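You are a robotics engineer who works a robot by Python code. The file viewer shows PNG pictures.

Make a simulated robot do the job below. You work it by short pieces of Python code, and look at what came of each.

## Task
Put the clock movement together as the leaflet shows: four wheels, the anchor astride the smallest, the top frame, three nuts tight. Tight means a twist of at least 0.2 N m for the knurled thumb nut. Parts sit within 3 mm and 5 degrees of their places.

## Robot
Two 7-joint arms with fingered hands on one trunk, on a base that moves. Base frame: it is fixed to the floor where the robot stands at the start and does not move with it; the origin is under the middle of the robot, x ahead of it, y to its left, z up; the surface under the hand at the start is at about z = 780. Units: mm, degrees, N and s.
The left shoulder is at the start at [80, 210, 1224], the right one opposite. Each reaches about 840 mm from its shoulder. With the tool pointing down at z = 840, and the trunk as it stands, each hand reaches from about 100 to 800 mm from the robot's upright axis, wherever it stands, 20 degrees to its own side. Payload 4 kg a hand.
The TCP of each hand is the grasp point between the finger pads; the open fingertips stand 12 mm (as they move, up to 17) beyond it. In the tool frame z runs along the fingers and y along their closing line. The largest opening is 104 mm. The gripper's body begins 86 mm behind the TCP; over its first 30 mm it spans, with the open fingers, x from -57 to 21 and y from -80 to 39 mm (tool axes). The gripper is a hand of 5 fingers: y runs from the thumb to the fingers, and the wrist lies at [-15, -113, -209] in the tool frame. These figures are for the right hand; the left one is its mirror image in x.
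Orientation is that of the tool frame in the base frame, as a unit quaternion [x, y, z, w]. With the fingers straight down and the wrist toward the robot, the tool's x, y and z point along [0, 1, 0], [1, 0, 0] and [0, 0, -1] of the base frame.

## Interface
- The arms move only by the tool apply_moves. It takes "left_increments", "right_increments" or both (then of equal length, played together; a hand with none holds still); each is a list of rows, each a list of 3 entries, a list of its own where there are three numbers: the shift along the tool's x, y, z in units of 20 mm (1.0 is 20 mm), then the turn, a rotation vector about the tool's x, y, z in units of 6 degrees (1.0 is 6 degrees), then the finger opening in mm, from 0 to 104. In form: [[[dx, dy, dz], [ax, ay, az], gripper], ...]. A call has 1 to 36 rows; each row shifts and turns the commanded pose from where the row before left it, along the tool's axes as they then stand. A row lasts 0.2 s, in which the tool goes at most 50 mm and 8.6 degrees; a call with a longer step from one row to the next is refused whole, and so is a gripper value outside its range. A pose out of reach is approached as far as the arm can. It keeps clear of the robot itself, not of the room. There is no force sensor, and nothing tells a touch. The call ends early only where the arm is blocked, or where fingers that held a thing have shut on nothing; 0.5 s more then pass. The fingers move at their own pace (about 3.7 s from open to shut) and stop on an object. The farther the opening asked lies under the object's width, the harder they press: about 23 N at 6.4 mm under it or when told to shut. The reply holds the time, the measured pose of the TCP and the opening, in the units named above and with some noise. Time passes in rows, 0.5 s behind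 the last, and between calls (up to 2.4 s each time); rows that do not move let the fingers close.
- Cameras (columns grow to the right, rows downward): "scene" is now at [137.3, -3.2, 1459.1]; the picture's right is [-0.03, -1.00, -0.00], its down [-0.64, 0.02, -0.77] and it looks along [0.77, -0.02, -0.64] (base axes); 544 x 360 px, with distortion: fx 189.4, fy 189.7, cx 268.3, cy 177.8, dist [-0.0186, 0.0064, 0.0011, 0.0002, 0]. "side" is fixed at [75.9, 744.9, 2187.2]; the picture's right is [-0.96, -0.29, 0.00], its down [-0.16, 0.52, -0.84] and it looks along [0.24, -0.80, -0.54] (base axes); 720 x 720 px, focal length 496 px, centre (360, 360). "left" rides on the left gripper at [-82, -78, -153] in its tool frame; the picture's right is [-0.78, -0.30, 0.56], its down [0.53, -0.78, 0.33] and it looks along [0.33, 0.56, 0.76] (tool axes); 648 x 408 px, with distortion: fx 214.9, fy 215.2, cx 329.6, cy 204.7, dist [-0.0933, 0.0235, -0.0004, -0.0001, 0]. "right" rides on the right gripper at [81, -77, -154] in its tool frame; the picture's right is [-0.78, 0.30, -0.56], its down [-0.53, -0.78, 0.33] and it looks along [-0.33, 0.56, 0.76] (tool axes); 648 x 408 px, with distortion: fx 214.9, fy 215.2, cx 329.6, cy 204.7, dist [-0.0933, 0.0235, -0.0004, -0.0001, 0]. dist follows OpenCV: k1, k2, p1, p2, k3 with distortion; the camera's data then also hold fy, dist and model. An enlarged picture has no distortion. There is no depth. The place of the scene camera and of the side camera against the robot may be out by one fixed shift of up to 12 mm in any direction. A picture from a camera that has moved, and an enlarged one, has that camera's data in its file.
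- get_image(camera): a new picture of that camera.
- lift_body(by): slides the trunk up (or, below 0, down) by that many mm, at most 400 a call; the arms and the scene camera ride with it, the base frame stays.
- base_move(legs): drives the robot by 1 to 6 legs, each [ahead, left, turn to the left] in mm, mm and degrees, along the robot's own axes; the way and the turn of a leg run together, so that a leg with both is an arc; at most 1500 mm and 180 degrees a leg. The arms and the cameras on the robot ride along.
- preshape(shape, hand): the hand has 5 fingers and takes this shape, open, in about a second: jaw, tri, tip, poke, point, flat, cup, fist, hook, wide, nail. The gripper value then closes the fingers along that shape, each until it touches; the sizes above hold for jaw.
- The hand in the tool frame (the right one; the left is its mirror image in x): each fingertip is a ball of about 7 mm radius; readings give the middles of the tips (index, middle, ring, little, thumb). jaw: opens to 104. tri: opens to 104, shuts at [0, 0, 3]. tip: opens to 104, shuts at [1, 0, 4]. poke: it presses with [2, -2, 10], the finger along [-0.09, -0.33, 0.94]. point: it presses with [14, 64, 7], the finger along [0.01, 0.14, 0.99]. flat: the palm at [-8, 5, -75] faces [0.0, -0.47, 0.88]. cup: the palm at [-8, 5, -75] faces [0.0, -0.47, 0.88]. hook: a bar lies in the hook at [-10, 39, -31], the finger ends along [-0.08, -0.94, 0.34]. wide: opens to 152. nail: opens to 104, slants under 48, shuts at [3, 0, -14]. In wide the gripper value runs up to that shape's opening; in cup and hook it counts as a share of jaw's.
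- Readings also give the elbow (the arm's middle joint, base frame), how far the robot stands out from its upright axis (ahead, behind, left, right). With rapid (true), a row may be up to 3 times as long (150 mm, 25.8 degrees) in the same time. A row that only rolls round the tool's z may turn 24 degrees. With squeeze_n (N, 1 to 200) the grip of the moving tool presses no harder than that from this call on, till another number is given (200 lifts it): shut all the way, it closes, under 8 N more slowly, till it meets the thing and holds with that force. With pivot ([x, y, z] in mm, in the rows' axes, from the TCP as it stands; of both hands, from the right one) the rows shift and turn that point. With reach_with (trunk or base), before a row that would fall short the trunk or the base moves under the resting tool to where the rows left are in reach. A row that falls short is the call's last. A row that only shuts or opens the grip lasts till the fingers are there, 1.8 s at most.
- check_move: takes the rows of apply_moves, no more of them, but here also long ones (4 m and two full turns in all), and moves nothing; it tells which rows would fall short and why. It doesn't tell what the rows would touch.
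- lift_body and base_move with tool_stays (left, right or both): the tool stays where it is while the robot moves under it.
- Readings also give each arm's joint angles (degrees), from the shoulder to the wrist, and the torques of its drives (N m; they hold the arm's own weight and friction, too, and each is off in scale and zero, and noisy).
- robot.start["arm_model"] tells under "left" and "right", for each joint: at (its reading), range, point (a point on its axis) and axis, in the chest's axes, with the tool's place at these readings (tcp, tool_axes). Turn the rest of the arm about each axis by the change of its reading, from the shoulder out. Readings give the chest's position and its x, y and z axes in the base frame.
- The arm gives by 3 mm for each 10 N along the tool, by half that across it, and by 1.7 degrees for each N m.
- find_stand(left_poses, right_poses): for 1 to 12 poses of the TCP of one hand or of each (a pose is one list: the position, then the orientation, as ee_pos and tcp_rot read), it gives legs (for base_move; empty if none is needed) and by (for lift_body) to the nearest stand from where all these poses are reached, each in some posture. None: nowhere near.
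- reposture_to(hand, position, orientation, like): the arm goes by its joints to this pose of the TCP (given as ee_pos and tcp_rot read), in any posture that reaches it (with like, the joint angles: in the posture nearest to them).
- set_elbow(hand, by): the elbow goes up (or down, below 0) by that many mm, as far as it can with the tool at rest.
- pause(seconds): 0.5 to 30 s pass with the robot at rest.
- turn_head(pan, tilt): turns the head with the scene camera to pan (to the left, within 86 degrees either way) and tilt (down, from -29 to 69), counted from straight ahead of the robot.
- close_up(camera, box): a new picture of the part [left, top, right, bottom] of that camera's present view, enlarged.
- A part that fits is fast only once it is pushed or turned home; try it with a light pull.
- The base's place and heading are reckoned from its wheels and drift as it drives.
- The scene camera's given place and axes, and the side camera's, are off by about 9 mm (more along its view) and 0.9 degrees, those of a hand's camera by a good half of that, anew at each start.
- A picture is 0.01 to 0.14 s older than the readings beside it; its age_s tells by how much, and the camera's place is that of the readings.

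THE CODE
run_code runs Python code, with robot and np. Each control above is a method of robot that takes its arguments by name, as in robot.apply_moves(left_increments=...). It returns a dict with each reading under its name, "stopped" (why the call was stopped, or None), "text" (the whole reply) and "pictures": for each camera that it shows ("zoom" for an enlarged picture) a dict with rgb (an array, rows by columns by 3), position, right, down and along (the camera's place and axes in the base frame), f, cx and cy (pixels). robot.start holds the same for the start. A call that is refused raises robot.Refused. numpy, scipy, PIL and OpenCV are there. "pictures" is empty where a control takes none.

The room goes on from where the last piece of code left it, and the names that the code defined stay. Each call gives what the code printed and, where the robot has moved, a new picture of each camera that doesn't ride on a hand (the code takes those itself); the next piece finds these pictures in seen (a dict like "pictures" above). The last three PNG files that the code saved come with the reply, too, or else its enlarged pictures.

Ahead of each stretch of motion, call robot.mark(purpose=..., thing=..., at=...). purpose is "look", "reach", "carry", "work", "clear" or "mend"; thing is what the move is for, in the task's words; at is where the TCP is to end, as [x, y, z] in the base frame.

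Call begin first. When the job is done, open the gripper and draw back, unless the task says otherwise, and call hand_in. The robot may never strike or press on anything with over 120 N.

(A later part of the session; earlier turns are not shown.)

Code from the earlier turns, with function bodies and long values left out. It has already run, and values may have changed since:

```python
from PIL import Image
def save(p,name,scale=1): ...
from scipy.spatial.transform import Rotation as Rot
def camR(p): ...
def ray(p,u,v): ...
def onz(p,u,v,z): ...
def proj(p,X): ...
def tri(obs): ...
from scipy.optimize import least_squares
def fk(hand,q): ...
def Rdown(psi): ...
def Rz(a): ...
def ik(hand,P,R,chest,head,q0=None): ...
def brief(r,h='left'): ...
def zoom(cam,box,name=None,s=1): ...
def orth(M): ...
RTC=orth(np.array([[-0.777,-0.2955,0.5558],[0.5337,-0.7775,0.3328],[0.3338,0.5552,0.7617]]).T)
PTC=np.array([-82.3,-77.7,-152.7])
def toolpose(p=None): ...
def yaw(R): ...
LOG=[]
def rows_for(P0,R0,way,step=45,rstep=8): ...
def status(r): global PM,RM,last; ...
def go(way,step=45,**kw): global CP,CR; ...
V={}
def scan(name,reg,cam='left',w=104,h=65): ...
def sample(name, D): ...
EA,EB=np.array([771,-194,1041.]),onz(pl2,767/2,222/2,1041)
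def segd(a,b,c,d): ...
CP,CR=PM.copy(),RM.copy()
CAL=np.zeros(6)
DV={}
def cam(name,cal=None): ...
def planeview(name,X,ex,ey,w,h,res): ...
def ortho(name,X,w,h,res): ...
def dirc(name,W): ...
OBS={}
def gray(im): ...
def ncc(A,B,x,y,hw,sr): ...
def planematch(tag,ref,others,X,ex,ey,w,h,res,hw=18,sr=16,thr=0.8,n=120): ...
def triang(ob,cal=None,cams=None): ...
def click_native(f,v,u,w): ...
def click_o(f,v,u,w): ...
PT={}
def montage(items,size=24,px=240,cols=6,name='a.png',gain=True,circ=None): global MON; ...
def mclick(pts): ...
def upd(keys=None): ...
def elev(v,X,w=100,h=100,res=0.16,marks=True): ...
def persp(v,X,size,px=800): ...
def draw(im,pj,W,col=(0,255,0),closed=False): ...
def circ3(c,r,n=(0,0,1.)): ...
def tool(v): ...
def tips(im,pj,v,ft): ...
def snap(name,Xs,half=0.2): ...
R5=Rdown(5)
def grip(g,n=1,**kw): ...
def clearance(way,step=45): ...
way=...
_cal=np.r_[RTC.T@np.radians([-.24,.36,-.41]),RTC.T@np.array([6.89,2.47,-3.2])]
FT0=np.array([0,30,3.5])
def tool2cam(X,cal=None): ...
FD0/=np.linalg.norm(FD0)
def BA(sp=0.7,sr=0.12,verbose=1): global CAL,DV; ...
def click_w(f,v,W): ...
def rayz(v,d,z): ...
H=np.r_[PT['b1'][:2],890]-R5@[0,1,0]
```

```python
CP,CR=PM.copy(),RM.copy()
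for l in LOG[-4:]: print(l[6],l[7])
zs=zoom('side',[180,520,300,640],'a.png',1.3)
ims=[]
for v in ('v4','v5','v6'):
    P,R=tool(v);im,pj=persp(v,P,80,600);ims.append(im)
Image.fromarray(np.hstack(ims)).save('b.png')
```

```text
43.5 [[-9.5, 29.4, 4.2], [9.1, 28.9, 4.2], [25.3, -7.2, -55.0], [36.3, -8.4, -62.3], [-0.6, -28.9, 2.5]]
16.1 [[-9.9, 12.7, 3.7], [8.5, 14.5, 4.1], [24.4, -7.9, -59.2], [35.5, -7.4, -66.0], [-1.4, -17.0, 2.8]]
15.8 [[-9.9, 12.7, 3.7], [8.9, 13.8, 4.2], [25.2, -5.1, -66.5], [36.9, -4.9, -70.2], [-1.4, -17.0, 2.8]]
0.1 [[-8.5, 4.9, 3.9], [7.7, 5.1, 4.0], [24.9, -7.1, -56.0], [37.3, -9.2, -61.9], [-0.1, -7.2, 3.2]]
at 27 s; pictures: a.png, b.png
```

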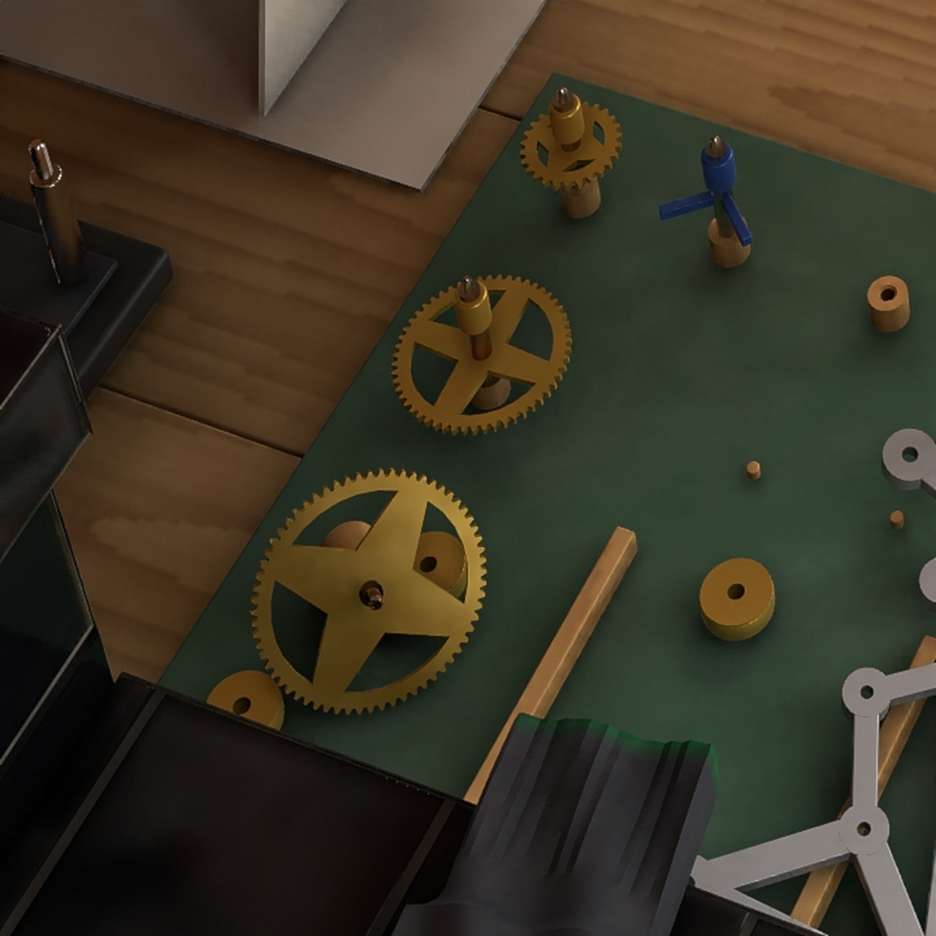

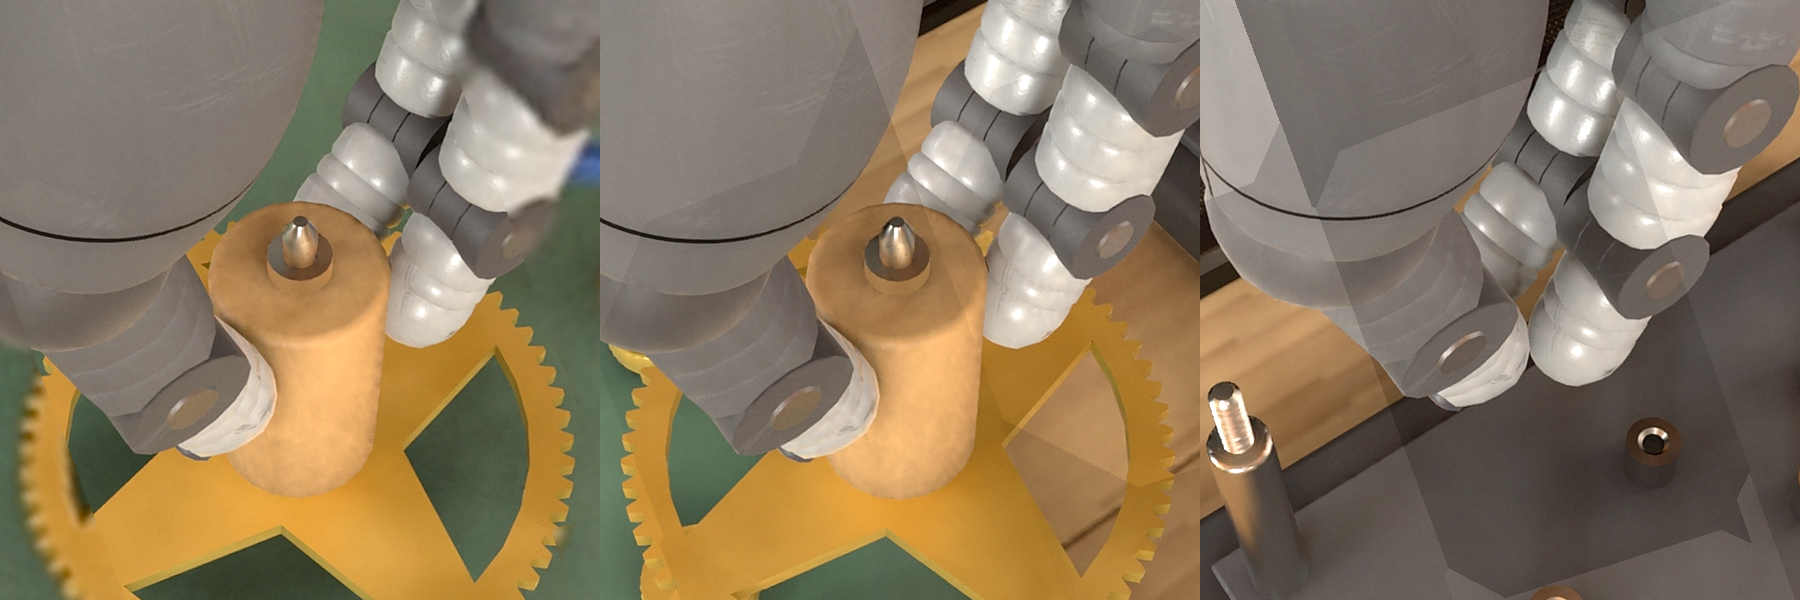

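```python
mclick([(103,102),(340,87),(541,93),(747,92),(948,93),(1102,106),(137,277),(325,288),(508,297),(720,285),(921,288),(1125,287),(127,489),(308,496),(513,473),(728,485),(919,484),(1109,489),(101,701),(304,699),(504,704),(689,703),(907,692)])
BA();upd(['w2','w3','anch','esc','b1','b2','b3','b4','b5','pA','pB','pC'])
def sidefit(zs,pts):
    K=np.array([[zs['f'],0,zs['cx']],[0,zs['f'],zs['cy']],[0,0,1.]]);R0=orth(camR(zs));o0=np.array(zs['position'])
    def f(x):
        R=Rot.from_rotvec(x[:3]).as_matrix()@R0;c=(np.array([p[0] for p in pts])-o0-x[3:])@R
        return np.r_[((c@K.T)[:,:2]/c[:,2:]-np.array([p[1] for p in pts])).ravel(),x[3:]/20,x[:3]/0.03]
    s=least_squares(f,np.zeros(6));print(s.fun);return o0+s.x[3:],Rot.from_rotvec(s.x[:3]).as_matrix()@R0
up=np.array([0,0,1.])
so,sR=sidefit(zs,[(PT['esc']+6.5*up,np.array((563,90))/1.3),(PT['anch']+6.5*up,np.array((715,138))/1.3),(PT['w2']+6.5*up,np.array((467,279))/1.3),(PT['pA'],np.array((36,143))/1.3),(np.r_[PT['great'][:2],802.5],np.array((888,294))/1.3),(PT['fC'],np.array((910,455))/1.3)])
def sproj(z,W):
    c=(np.atleast_2d(W)-so)@sR;return c[:,:2]/c[:,2:]*z['f']+[z['cx'],z['cy']]
rim=np.array([(388,468),(440,484),(478,530),(487,575),(470,640),(420,697),(355,715),(290,695),(255,645),(251,600),(275,530),(325,484)])/1.3
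def uvec(az,el): return np.array([np.cos(np.radians(el))*np.cos(np.radians(az)),np.cos(np.radians(el))*np.sin(np.radians(az)),np.sin(np.radians(el))])
def f(x):
    C=x[:3];u=uvec(x[3],x[4]);D=np.c_[(rim-[zs['cx'],zs['cy']])/zs['f'],np.ones(len(rim))]@sR.T;W=so+D*((C-so)@u/(D@u))[:,None]
    return np.r_[np.linalg.norm(W-C,axis=1)-x[5],sproj(zs,C-17*u)[0]-np.array((377,603))/1.3,C[2]-x[5]*np.cos(np.radians(x[4]))-790]
s=least_squares(f,[680,10,824,-50,-37,42]);print(s.x,s.fun)
```

```text
median res mrad 0.15 n 339 rot deg (tool) [-0.11  0.34 -0.32] shift tool [ 6.28  1.76 -4.95] +- [0.79 0.84 1.44]
  v0 [-0.01 -0.07 -0.04] [ 0.37 -0.32 -0.01]
  v1 [-0.01  0.03  0.  ] [-0.18  0.44 -0.29]
  v2 [ 0.01 -0.04 -0.  ] [-0.31  0.12  0.54]
  v3 [ 0.02  0.06 -0.06] [ 0.3  -0.3  -0.03]
  v5 [ 0.02 -0.01  0.03] [ 0.25  0.4  -0.4 ]
  v6 [-0.   -0.    0.08] [-0.43 -0.34  0.19]
w2 [692.57 -60.63 857.23] res [0.57 0.94]
w3 [ 456.77 -128.47  858.79] res [1.6  0.54 0.32]
anch [ 625.71 -146.06  858.48] res [1.19 0.26 0.14 0.64]
esc [ 695.58 -151.38  858.34] res [0.79 0.68 0.13 0.3 ]
b1 [918.69 -10.13 818.32] res [0.27 0.24 0.1  0.45 0.13]
b2 [964.09   7.3  818.35] res [0.04 0.23 0.28 0.31]
b3 [987.74 -25.82 818.62] res [0.17 0.18 0.16 0.1 ]
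b4 [1013.37   -3.74  818.43] res [0.24 0.42 0.25 0.08]
b5 [1037.96  -23.93  818.48] res [0.09 0.15 0.05 0.09]
pA [872.88 -54.98 889.65] res [0.12 0.27 0.35 0.63 0.32]
pB [879.14  40.7  889.92] res [0.14 0.35 0.38 0.07]
pC [1054.35   26.16  889.94] res [0.44 0.35 0.16 0.43 0.2 ]
[-0.24 -2.1   0.42 -0.87  0.22  0.8   0.16  0.76  0.46  2.81 -1.   -1.41  1.06 -0.69  0.41  0.46  0.18 -0.68]
[685.36  44.15 822.54 -44.21 -40.85  43.01] [-0.05 -0.28 -0.25 -0.01 -0.03  0.58 -0.51 -0.27  0.19  0.01  0.39  0.24 -0.27 -0.11  0.  ]
at 27 s; pictures: none, as the robot has not moved
```

```python
def Rtool(psi,ax=0,ay=0): return Rdown(psi)@Rot.from_rotvec(np.radians([ax,ay,0])).as_matrix()
# ax>0 turns the fingers' direction toward the thumb side, i.e. brings the wrist over the TCP
print(Rtool(136,10)@[15,-113,-209])
way=[((800,5,960),Rdown(40),36),((705,24,920),Rtool(136,10),36)]
clearance(way)
```

```text
[ 43.52 -62.88 225.45]
18 rows; min forearm 103 min cam 111 max ik err 0
every row is in reach
at 27 s; pictures: scene, side
```

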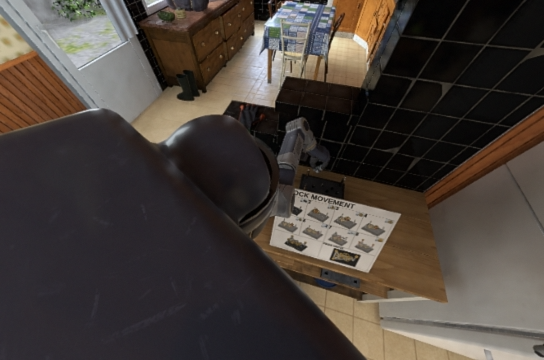

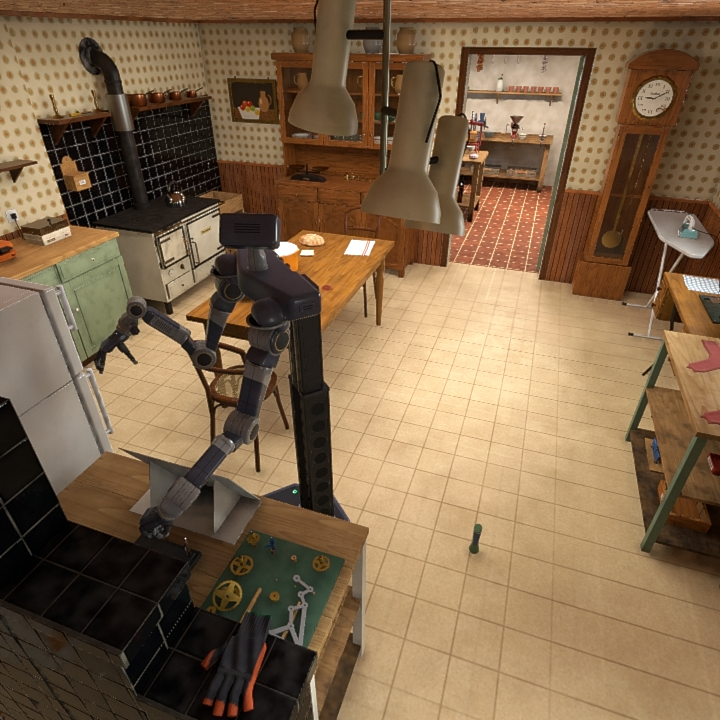

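```python
def clearance(way,step=45):
    rows,poses=rows_for(CP,CR,way,step);q=np.array(last['left_joint angles']);out=[]
    for P,R in poses:
        q,e,pts=ik('left',P,R,np.array(last['chest position']),last['robot x, y, heading'][2],q);c=P+R@PTC
        out.append((int(segd(pts[3],pts[5],EA,EB)),int(segd(c,c,EA,EB)),round(e),int(q[3])))
    print(len(rows),'rows; min forearm',min(o[0] for o in out),'min cam',min(o[1] for o in out),'max ik err',max(o[2] for o in out),'min elbow angle',min(o[3] for o in out));return out
robot.mark(purpose='mend',thing='great wheel',at=[705,24,920])
r=go(way,squeeze_n=200)
scan('v7',[210,110,520,408]);save(V['v7'][0],'a.png',2)
WC=s.x[:3].copy();WU=uvec(*s.x[3:5])
im,pj=persp('v7',WC,150,1000);draw(im,pj,circ3(WC,43,WU));Image.fromarray(im).save('b.png')
```

```text
t 31.1 stop None | cam-tcp [702.73  21.73 919.3 ] yaw 136.18 z-tilt [ 7.31 -6.88] | read [702.7, 23.4, 918.8] open 36.1 
   q [21.5, 29.2, 33.8, 62.5, -34.4, -67.6, 45.5] tq [-0.55, 9.01, -1.84, 4.9, -0.41, 0.44, -0.03] elbow [776.8, -339.3, 1139.9] chest [799.3, -660.4, 1409.7]
   cmd [705.  24. 920.] err [-2.27 -2.27 -0.7 ]
at 31 s; pictures: scene, side, a.png, b.png
```

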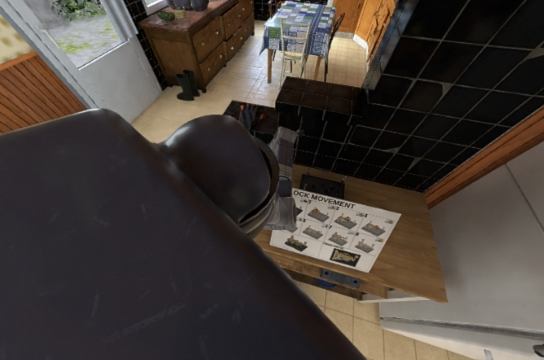

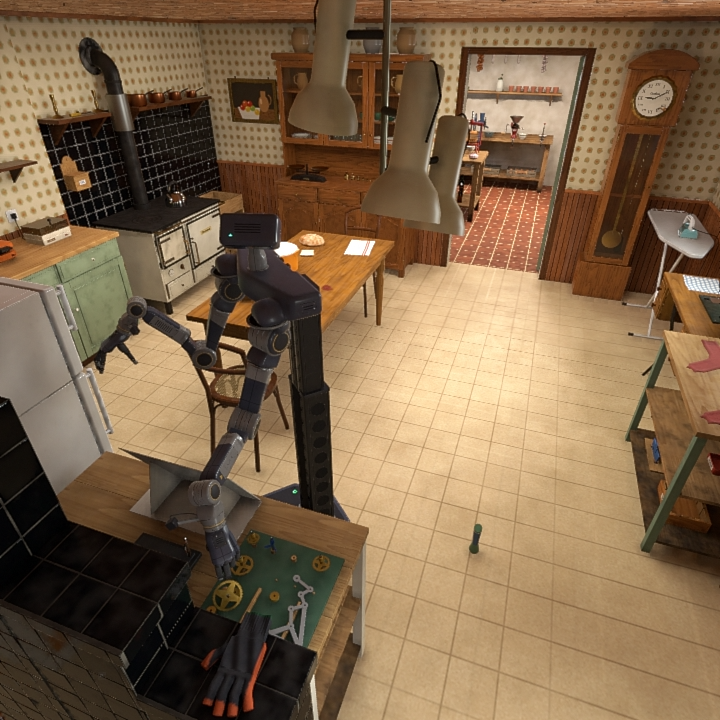

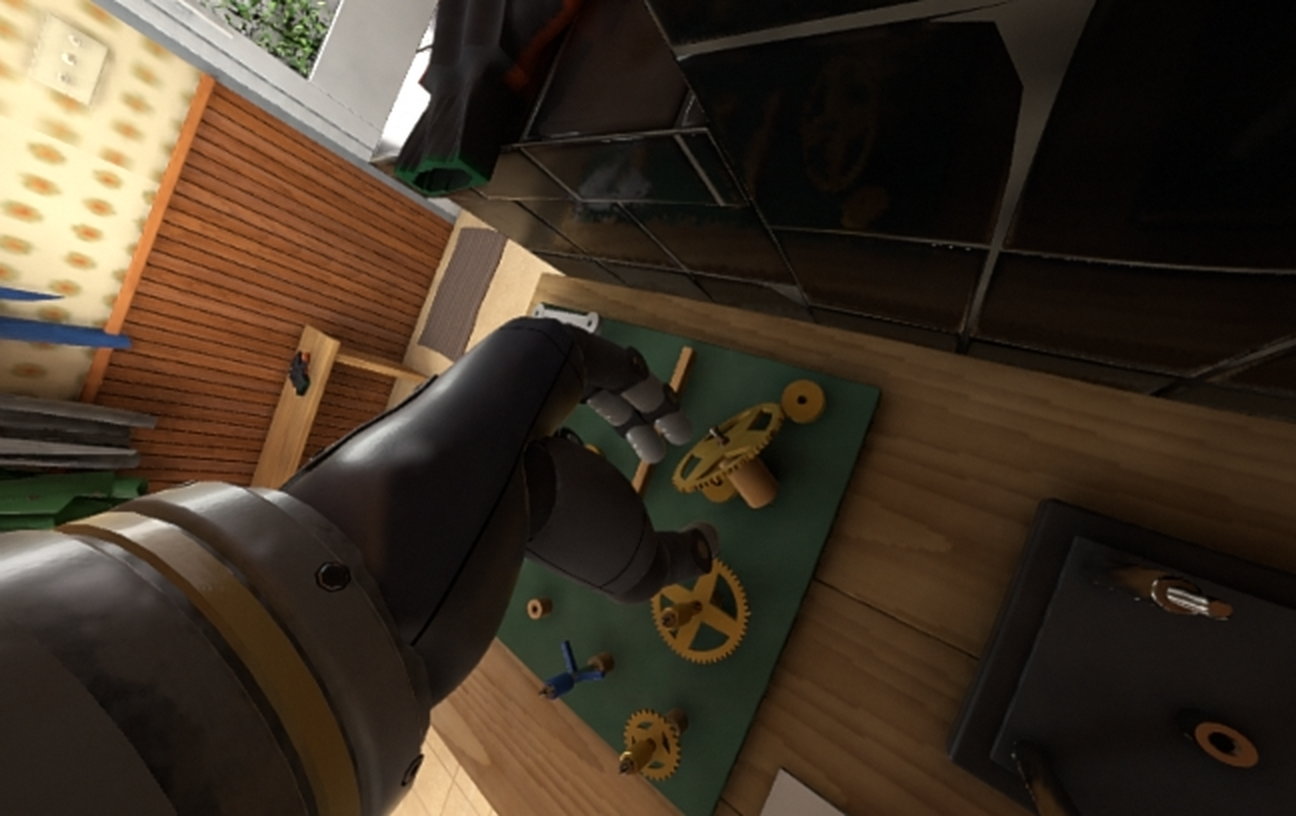

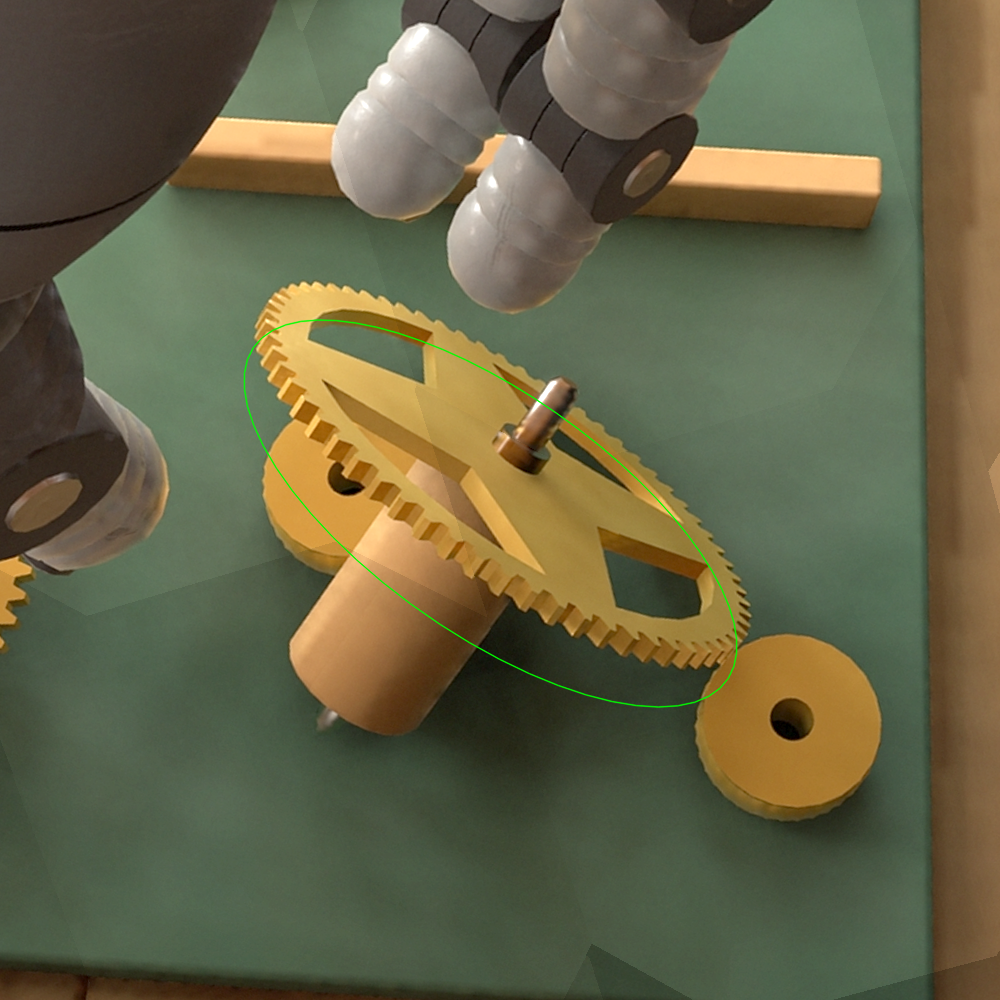

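```python
scan('v7',[480,260,648,408]);scan('v7',[180,30,420,130])
PT['sock1']=np.r_[PT['great'][:2],802.5]
PT['n3']=rayz('v7',orth(camR(V['v7'][0])).T@ray(V['v7'][0],802/2,399/2)[1],800)
def persp_ray(v,X,size,px,u,w):
    o,R=cam(v);d=np.array(X,float)-o;d/=np.linalg.norm(d);ex=np.cross(d,[0,0,1.]);ex/=np.linalg.norm(ex);ey=np.cross(d,ex)
    return dirc(v,np.array(X)+(u+.5-px/2)*size/px*ex+(w+.5-px/2)*size/px*ey)
rim7=[persp_ray('v7',WC,150,1000,*q) for q in [(305,283),(400,303),(500,355),(600,428),(700,530),(748,620),(690,655),(600,628),(500,570),(400,495),(300,390),(260,320)]]
tip7=persp_ray('v7',WC,150,1000,566,381);top7=persp_ray('v7',WC,150,1000,321,727)
montage([(f,'v7') for f in ('w2','esc','anch','sock1','b1','pB')]+[('sock1','v5')],px=240,cols=4,circ=[4,6.5])
```

```text
at 31 s; pictures: a.png
```

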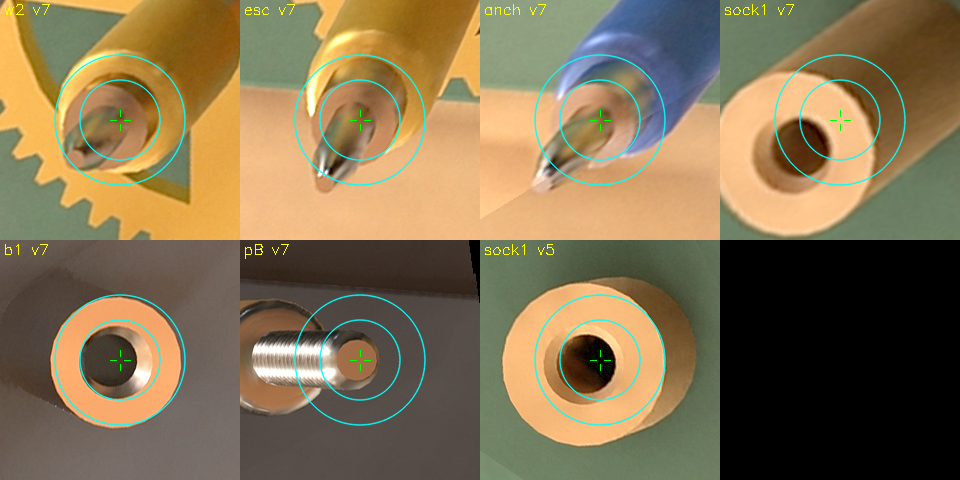

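```python
mclick([(108,122),(352,124),(600,121),(794,153),(116,362),(356,359),(584,364)])
BA();upd(['w2','w3','anch','esc','sock1','b1','b2','b3','b4','b5','pA','pB','pC'])
so,sR=sidefit(zs,[(PT['esc']+6.5*up,np.array((563,90))/1.3),(PT['anch']+6.5*up,np.array((715,138))/1.3),(PT['w2']+6.5*up,np.array((467,279))/1.3),(PT['pA'],np.array((36,143))/1.3),(PT['sock1'],np.array((888,294))/1.3),(PT['fC'],np.array((910,455))/1.3)])
o7,R7=cam('v7')
def f(x):
    C=x[:3];u=uvec(x[3],x[4]);D=np.c_[(rim-[zs['cx'],zs['cy']])/zs['f'],np.ones(len(rim))]@sR.T;W=so+D*((C-so)@u/(D@u))[:,None]
    D7=np.array(rim7)@R7.T;W7=o7+D7*((C-o7)@u/(D7@u))[:,None]
    return np.r_[np.linalg.norm(W-C,axis=1)-x[5],np.linalg.norm(W7-C,axis=1)-x[5],sproj(zs,C-x[6]*u)[0]-np.array((377,603))/1.3,np.cross(R7@tip7,C-x[6]*u-o7),np.cross(R7@top7,C+x[7]*u-o7)]
s=least_squares(f,[680,40,824,-50,-37,42,17,55]);print(s.x,s.fun)
WC=s.x[:3].copy();WU=uvec(*s.x[3:5])
def tn(*a):
    return triang({v:orth(camR(V[v][0])).T@ray(V[v][0],u/2,w/2)[1] for v,u,w in a})
def nz(v,u,w,z): return rayz(v,orth(camR(V[v][0])).T@ray(V[v][0],u/2,w/2)[1],z)
print('wall',tn(('v5',437,139),('v6',434,205)),tn(('v2',392,122),('v5',437,110)),tn(('v5',430,238),('v6',430,272)))
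print('table left edge',nz('v7',900,335,780),nz('v7',700,298,780),nz('v6',672,800,780))
for y in (150,160,170):
    out=[]
    for u,w in [(710,128),(540,142),(400,178),(487,182),(440,160),(440,197)]:
        d=R7@orth(camR(V['v7'][0])).T@ray(V['v7'][0],u/2,w/2)[1];out.append(o7+d*(y-o7[1])/d[1])
    print(y,out)
def sray(z,u,w):
    d=sR@np.array([(u-z['cx'])/z['f'],(w-z['cy'])/z['f'],1]);return so,d/np.linalg.norm(d)
def nray(v,u,w):
    o,R=cam(v);return o,R@orth(camR(V[v][0])).T@ray(V[v][0],u/2,w/2)[1]
def meet(*rs):
    Ms=[(o,np.eye(3)-np.outer(d,d)) for o,d in rs];X=np.linalg.solve(sum(M for o,M in Ms),sum(M@o for o,M in Ms));return X,np.array([np.linalg.norm(M@(X-o)) for o,M in Ms])
print('glove',meet(sray(zs,712/1.3,748/1.3),nray('v7',480,172)),meet(sray(zs,522/1.3,716/1.3),nray('v7',398,175)))
o,d=sray(zs,400/1.3,780/1.3);print('low step edge',[o+d*(z-o[2])/d[2] for z in (900,910,920,930)])
```

```text
median res mrad 0.15 n 346 rot deg (tool) [-0.14  0.38 -0.33] shift tool [ 6.01  1.36 -5.24] +- [0.53 0.56 0.97]
  v0 [-0.02 -0.07 -0.02] [ 0.32 -0.24 -0.  ]
  v1 [-0.02  0.01  0.02] [-0.47  0.45 -0.22]
  v2 [ 0.02 -0.03  0.01] [-0.25 -0.01  0.56]
  v3 [ 0.04  0.07 -0.05] [ 0.35 -0.34 -0.06]
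  v5 [ 0.01 -0.02  0.03] [ 0.18  0.44 -0.41]
  v6 [0.01 0.02 0.08] [-0.37 -0.28  0.35]
  v7 [ 0.01  0.02 -0.03] [ 0.23 -0.02 -0.22]
w2 [692.1  -60.71 857.91] res [0.85 1.03 0.83]
w3 [ 456.48 -128.73  859.16] res [1.57 0.56 0.31]
anch [ 625.57 -146.18  858.64] res [0.97 0.19 0.19 1.07 0.94]
esc [ 695.27 -151.51  858.77] res [0.75 0.71 0.05 0.33 0.26]
sock1 [ 551.07 -135.6   807.42] res [0.24 0.19]
b1 [918.32 -10.21 818.97] res [0.27 0.21 0.15 0.5  0.1  0.22]
b2 [963.8    7.3  818.95] res [0.03 0.23 0.28 0.32]
b3 [987.44 -25.82 819.21] res [0.17 0.16 0.13 0.1 ]
b4 [1013.05   -3.74  819.06] res [0.24 0.43 0.24 0.07]
b5 [1037.63  -23.92  819.12] res [0.09 0.14 0.04 0.09]
pA [872.61 -55.04 890.15] res [0.1  0.31 0.32 0.63 0.36]
pB [878.92  40.73 890.39] res [0.15 0.44 0.47 0.15 0.21]
pC [1053.99   26.11  890.6 ] res [0.49 0.34 0.21 0.44 0.2 ]
[ 0.11 -0.71  0.63  0.37  0.29  0.33 -0.29  0.3   0.64 -0.07 -1.35 -0.22  0.87  0.44 -0.56 -0.15  0.05 -0.7 ]
[681.69  46.8  828.73 -44.06 -35.06  43.12  13.9   54.53] [ 0.   -0.87 -1.02 -0.43  0.4   1.61  0.28 -0.13  0.09  0.08  0.93  0.82 -0.67  0.04  0.55  0.12 -1.14 -0.63 -0.68 -0.06 -0.47 -0.18  0.08  1.26  0.45 -0.04
  0.71 -0.77 -0.36 -0.29  0.22  0.06]
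wall (array([1323.57,  188.46,  981.88]), array([ 0.48, -3.46, -5.44, -0.36,  2.61,  4.11])) (array([1248.35,  128.33, 1020.53]), array([-0.37,  0.54, -1.02,  0.3 , -0.43,  0.81])) (array([1984.15,  766.31,  689.32]), array([ 0.52, -2.69, -3.94, -0.47,  2.41,  3.53]))
table left edge [760.56 150.53 780.  ] [601.07 160.02 780.  ] [745.08 153.33 780.  ]
150 [array([703.6 , 150.  , 974.53]), array([620.  , 150.  , 981.44]), array([472.42, 150.  , 976.53]), array([550.18, 150.  , 960.78]), array([536.27, 150.  , 983.41]), array([483.39, 150.  , 953.06])]
160 [array([695.49, 160.  , 963.84]), array([604.02, 160.  , 971.41]), array([442.56, 160.  , 966.03]), array([527.63, 160.  , 948.8 ]), array([512.42, 160.  , 973.57]), array([454.57, 160.  , 940.36])]
170 [array([687.38, 170.  , 953.16]), array([588.05, 170.  , 961.38]), array([412.7 , 170.  , 955.54]), array([505.09, 170.  , 936.82]), array([488.57, 170.  , 963.72]), array([425.74, 170.  , 927.66])]
glove (array([503.21, 151.71, 953.55]), array([20.87, 20.87])) (array([538.63, 143.83, 994.75]), array([15.11, 15.11]))
low step edge [array([608.46, 142.78, 900.  ]), array([604.42, 147.57, 910.  ]), array([600.38, 152.36, 920.  ]), array([596.34, 157.14, 930.  ])]
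at 31 s; pictures: none, as the robot has not moved
```

```python
CP=tool('v7')[0].copy()
hh=uvec(-44,0);K=WC+1.5*WU-43*(np.sin(np.radians(35))*hh+np.cos(np.radians(35))*up)
ee=lambda t:np.sin(np.radians(t))*hh+np.cos(np.radians(t))*up
uu=lambda t:np.cos(np.radians(t))*hh-np.sin(np.radians(t))*up
def byThumb(t,ax,g,s_=79,off=8.5):
    R=Rtool(136,ax);return (K+s_*ee(t)+off*uu(t)-R@[0,-(g+15)/2,3],R,g)
def byFing(t,ax,g,s_=80.5,off=8.5):
    R=Rtool(136,ax);return (K+s_*ee(t)-off*uu(t)-R@[0,(g+15)/2,3.5],R,g)
w0=byThumb(35,10,26,79,13)
way=[(w0[0]+35*ee(28),w0[1],26,25),w0+(14,)]
arc=[byThumb(t,10*(t+4)/39,12) for t in np.linspace(35,-4,8)]+[byFing(t,8*(t+10)/40,12) for t in np.linspace(-15,-50,7)]
print(K,[w[0] for w in way]);print([w[0] for w in arc]);print(clearance(way+arc))
robot.mark(purpose='mend',thing='great wheel',at=w0[0].tolist())
r=go(way)
def forearm():
    _,_,pts=fk('left',last['left_joint angles']);pts=pts@np.array(last['chest axes'])+last['chest position'];return round(segd(pts[3],pts[5],EA,EB))
print('forearm',forearm())
snap('v8',[WC,WC+[0,0,40],WC-[0,0,40]]);im,pj=persp('v8',WC+[0,0,20],130,900);tips(im,pj,'v8',last['left_fingertips']);draw(im,pj,circ3(WC,43,WU));Image.fromarray(im).save('a.png')
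z_=zoom('side',[180,540,280,640],'b.png')
```

```text
[664.84  63.08 792.64] [array([702.01,  27.18, 880.2 ]), array([690.19,  38.6 , 849.29])]
[array([692.5 ,  36.37, 853.09]), array([688.16,  40.56, 858.23]), array([683.51,  45.05, 862.75]), array([678.59,  49.8 , 866.63]), array([673.46,  54.75, 869.82]), array([668.16,  59.87, 872.3 ]), array([662.74,  65.1 , 874.04]), array([657.26,  70.4 , 875.04]), array([653.7 ,  73.84, 871.46]), array([648.33,  79.03, 867.84]), array([643.22,  83.95, 863.47]), array([638.44,  88.57, 858.4 ]), array([634.04,  92.83, 852.67]), array([630.04,  96.68, 846.33]), array([626.51, 100.09, 839.46])]
20 rows; min forearm 84 min cam 245 max ik err 0 min elbow angle 18
[(96, 245, 0, 57), (88, 246, 0, 53), (86, 250, 0, 49), (85, 254, 0, 45), (84, 258, 0, 41), (84, 256, 0, 43), (85, 257, 0, 44), (86, 258, 0, 44), (88, 260, 0, 45), (89, 262, 0, 44), (90, 264, 0, 44), (91, 267, 0, 43), (91, 269, 0, 42), (90, 271, 0, 40), (91, 275, 0, 38), (91, 278, 0, 35), (91, 282, 0, 31), (92, 285, 0, 28), (92, 288, 0, 23), (93, 292, 0, 18)]
t 32.7 stop None | cam-tcp [690.62  39.   850.67] yaw 135.96 z-tilt [ 7.25 -6.91] | read [691.2, 41.0, 851.3] open 25.7 
   q [28.9, 33.4, 32.8, 42.5, -39.7, -53.2, 50.9] tq [-0.56, 10.13, -1.65, 4.83, -0.37, 0.36, 0.02] elbow [767.8, -314.7, 1147.9] chest [799.2, -660.6, 1409.7]
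   cmd [690.19  38.6  849.29] err [0.43 0.4  1.38]
forearm 79
at 33 s; pictures: scene, side, a.png, b.png
```

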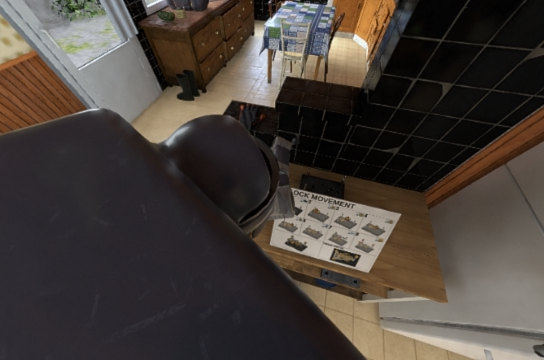

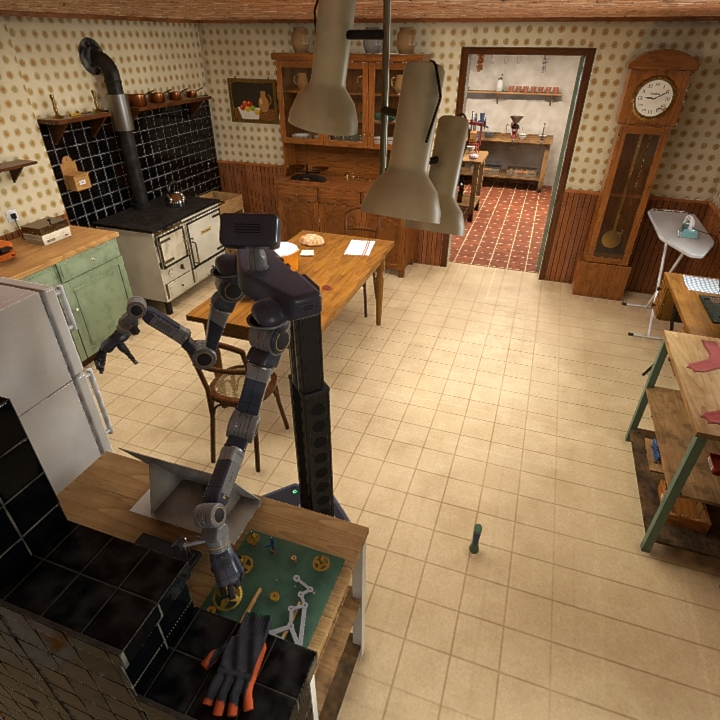

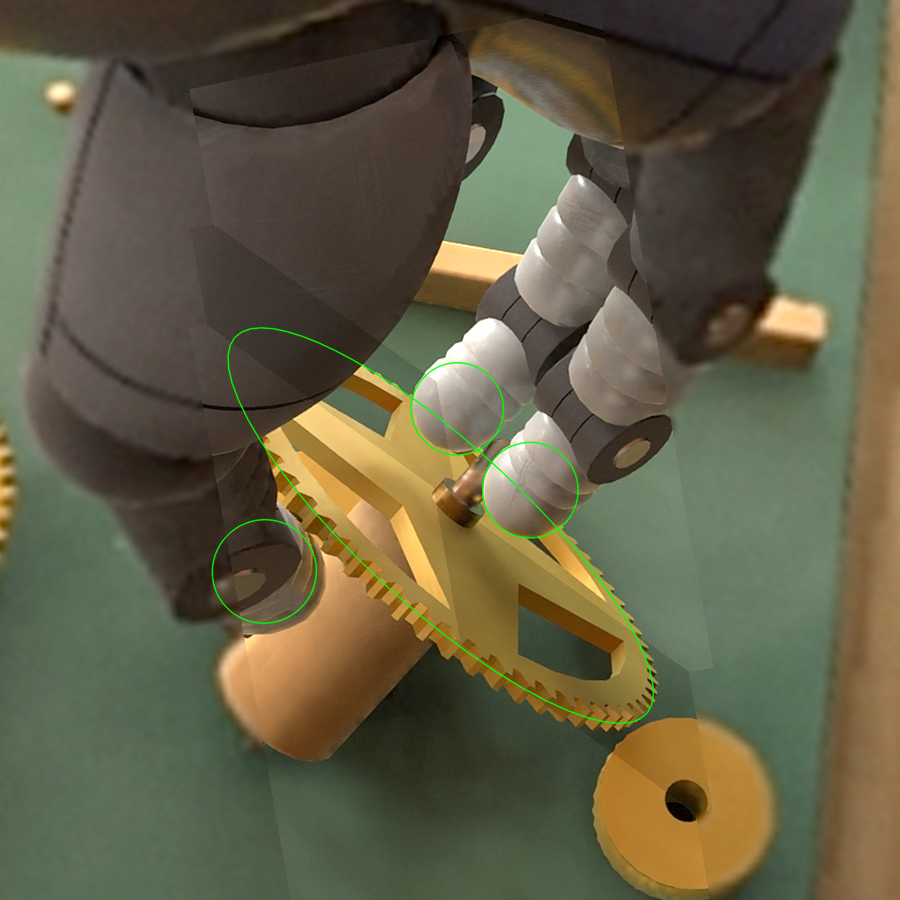

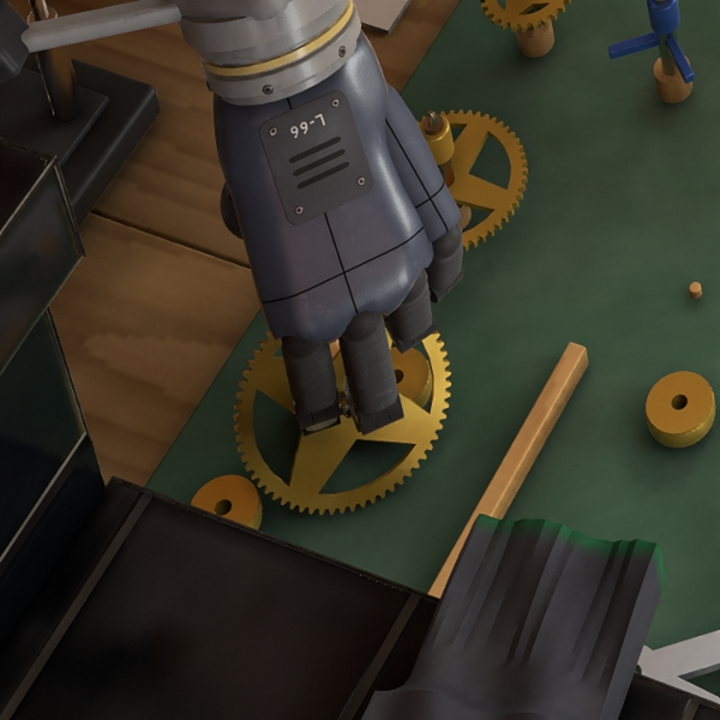

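```python
CP=CP+[0.3,0.5,1.3]
robot.mark(purpose='mend',thing='great wheel',at=arc[5][0].tolist())
r=go([arc[0]]+arc[:6])
def look(v,X,size=130,extra=(),circs=(),name='a.png',px=900,ft=True):
    X=np.array(X,float);snap(v,[X,X+[0,0,35],X-[0,0,35]]+list(extra));im,pj=persp(v,X,size,px)
    if ft: tips(im,pj,v,last['left_fingertips'])
    for c in circs: draw(im,pj,circ3(*c),(0,255,255))
    Image.fromarray(im).save(name)
look('v9',K+55*ee(7),circs=[(K+43*ee(7),43,uu(7))]);z_=zoom('side',[180,540,280,640],'b.png')
```

```text
t 34.5 stop None | cam-tcp [667.43  60.81 872.32] yaw 135.92 z-tilt [ 1.89 -1.97] | read [668.3, 61.9, 872.0] open 8.4 
   q [29.7, 33.2, 30.6, 44.5, -45.1, -50.9, 54.3] tq [-0.09, 10.39, -1.49, 4.96, -0.42, 0.42, -0.03] elbow [762.0, -316.8, 1149.3] chest [799.2, -660.7, 1409.7]
   cmd [668.16  59.87 872.3 ] err [-0.73  0.94  0.02]
at 34 s; pictures: scene, side, a.png, b.png
```

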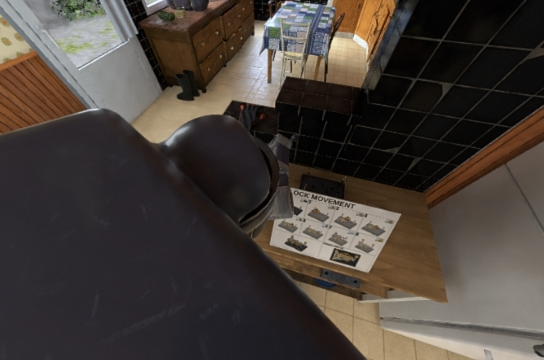

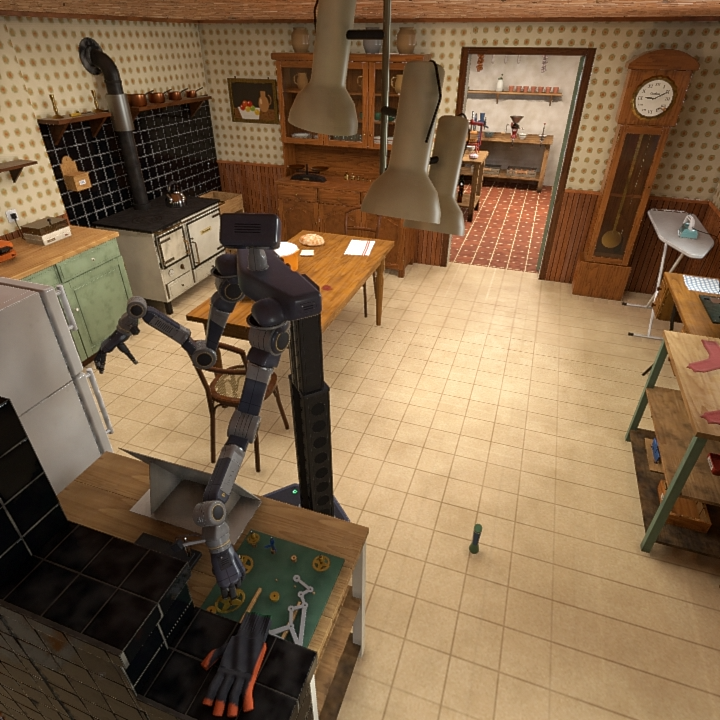

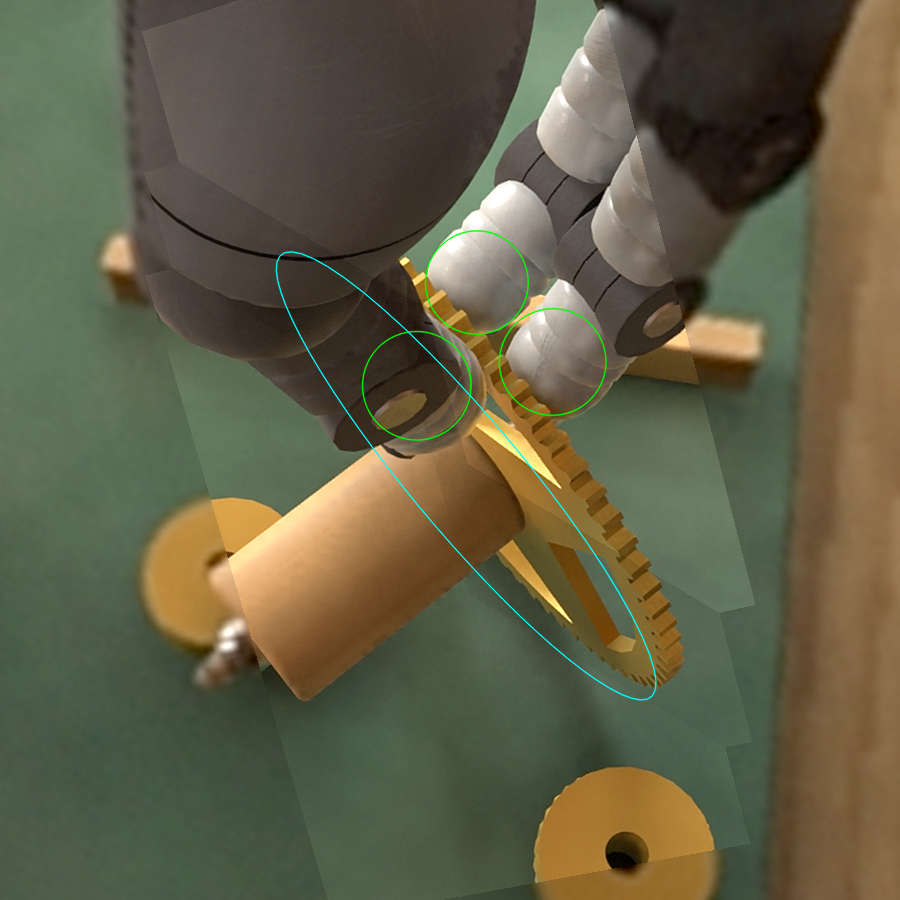

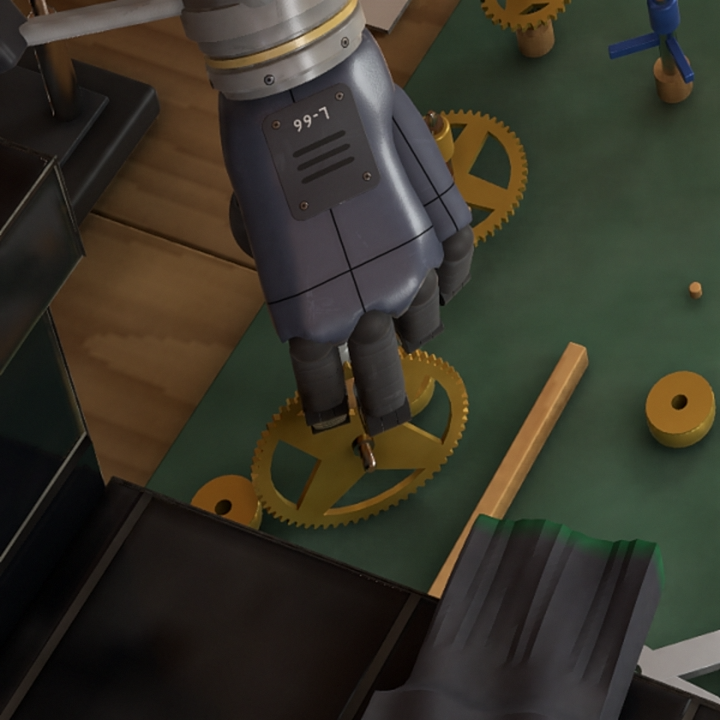

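```python
print(last['left_fingertips'])
Xc=K+55*ee(7)
def fitwheel(rays_rim,pts,x0,r=43.0):
    def f(x):
        C=x[:3];u=uvec(x[3],x[4]);out=[]
        cc=circ3(C,r,u);t=np.linspace(0,59,600);cc=np.stack([np.interp(t,np.arange(60),cc[:,i]) for i in range(3)],1)
        for o,d in rays_rim:
            dd=np.linalg.norm(np.cross(cc-o,d),axis=1);out.append(dd.min())
        for (o,d),a in pts: out+=list(np.cross(d,C+a*u-o))
        return np.array(out)
    s=least_squares(f,x0,diff_step=1e-4);print(s.x,s.fun);return s.x
def pr_(v,X,size,px,u,w):
    o,R=cam(v);return o,R@persp_ray(v,X,size,px,u,w)
x=fitwheel([pr_('v9',Xc,130,900,*q) for q in [(440,300),(500,380),(570,470),(640,570),(675,660),(500,550)]]+[sray(z_,*q) for q in [(252,480),(265,432),(300,527),(360,522),(420,487),(467,410),(430,353)]],
   [(pr_('v9',Xc,130,900,200,680),53),(sray(z_,372,467),-15.4)],[665,63,835,-44,0])
print('bottom',x[:3]-43*np.cross(uvec(x[3],x[4]),uvec(x[3]+90,0)))
```

```text
[[-7.7, 7.9, 2.6], [8.7, 9.0, 3.3], [23.9, -6.0, -64.1], [36.1, -7.3, -70.2], [0.3, -8.7, 1.7]]
[663.9   62.6  835.15 -45.46  -7.62] [ 1.    0.35  0.47  0.11  0.34  0.1   0.05  0.25  0.02  0.47  0.05  0.33  0.1   0.48  0.36 -0.24  0.41  0.29  0.02]
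bottom [659.91  66.67 792.53]
at 34 s; pictures: none, as the robot has not moved
```

```python
P9,R9=tool('v9');Cin=R9.T@(x[:3]-P9);Uin=R9.T@uvec(x[3],x[4]);print(Cin,Uin)
robot.mark(purpose='mend',thing='great wheel',at=[660,50,872])
r=robot.lift_body(by=-35,tool_stays='left');status(r)
r=grip(0,1)
look('v10',Xc,circs=[(PM+RM@Cin,43,RM@Uin)]);z_=zoom('side',[180,540,280,640],'b.png');print(forearm())
```

```text
[ 1.1   5.54 36.95] [ 0.02 -0.98  0.18]
t 35.7 stop None | cam-tcp [667.78  60.52 872.22] yaw 135.92 z-tilt [ 1.95 -2.01] | read [668.7, 61.6, 871.9] open 11.9 
   q [26.9, 32.7, 32.5, 52.6, -42.5, -56.6, 49.2] tq [0.33, 11.05, -1.91, 4.69, -0.65, 0.63, 0.04] elbow [771.2, -318.1, 1115.3] chest [800.1, -660.5, 1375.8]
t 37.6 stop None | cam-tcp [668.26  59.58 871.67] yaw 135.93 z-tilt [ 1.87 -2.02] | read [668.1, 60.8, 872.3] open 0.4 
   q [26.8, 32.6, 32.5, 52.8, -42.6, -56.6, 49.3] tq [-0.62, 10.05, -1.82, 4.87, -0.35, 0.43, 0.05] elbow [768.2, -323.4, 1115.7] chest [799.9, -660.5, 1375.8]
   tips [[-9.2, 2.7, 3.3], [8.0, 4.2, 3.0], [25.5, -8.2, -63.4], [35.9, -7.3, -68.8], [-0.7, -8.8, 1.8]]
64
at 38 s; pictures: scene, side, a.png, b.png
```

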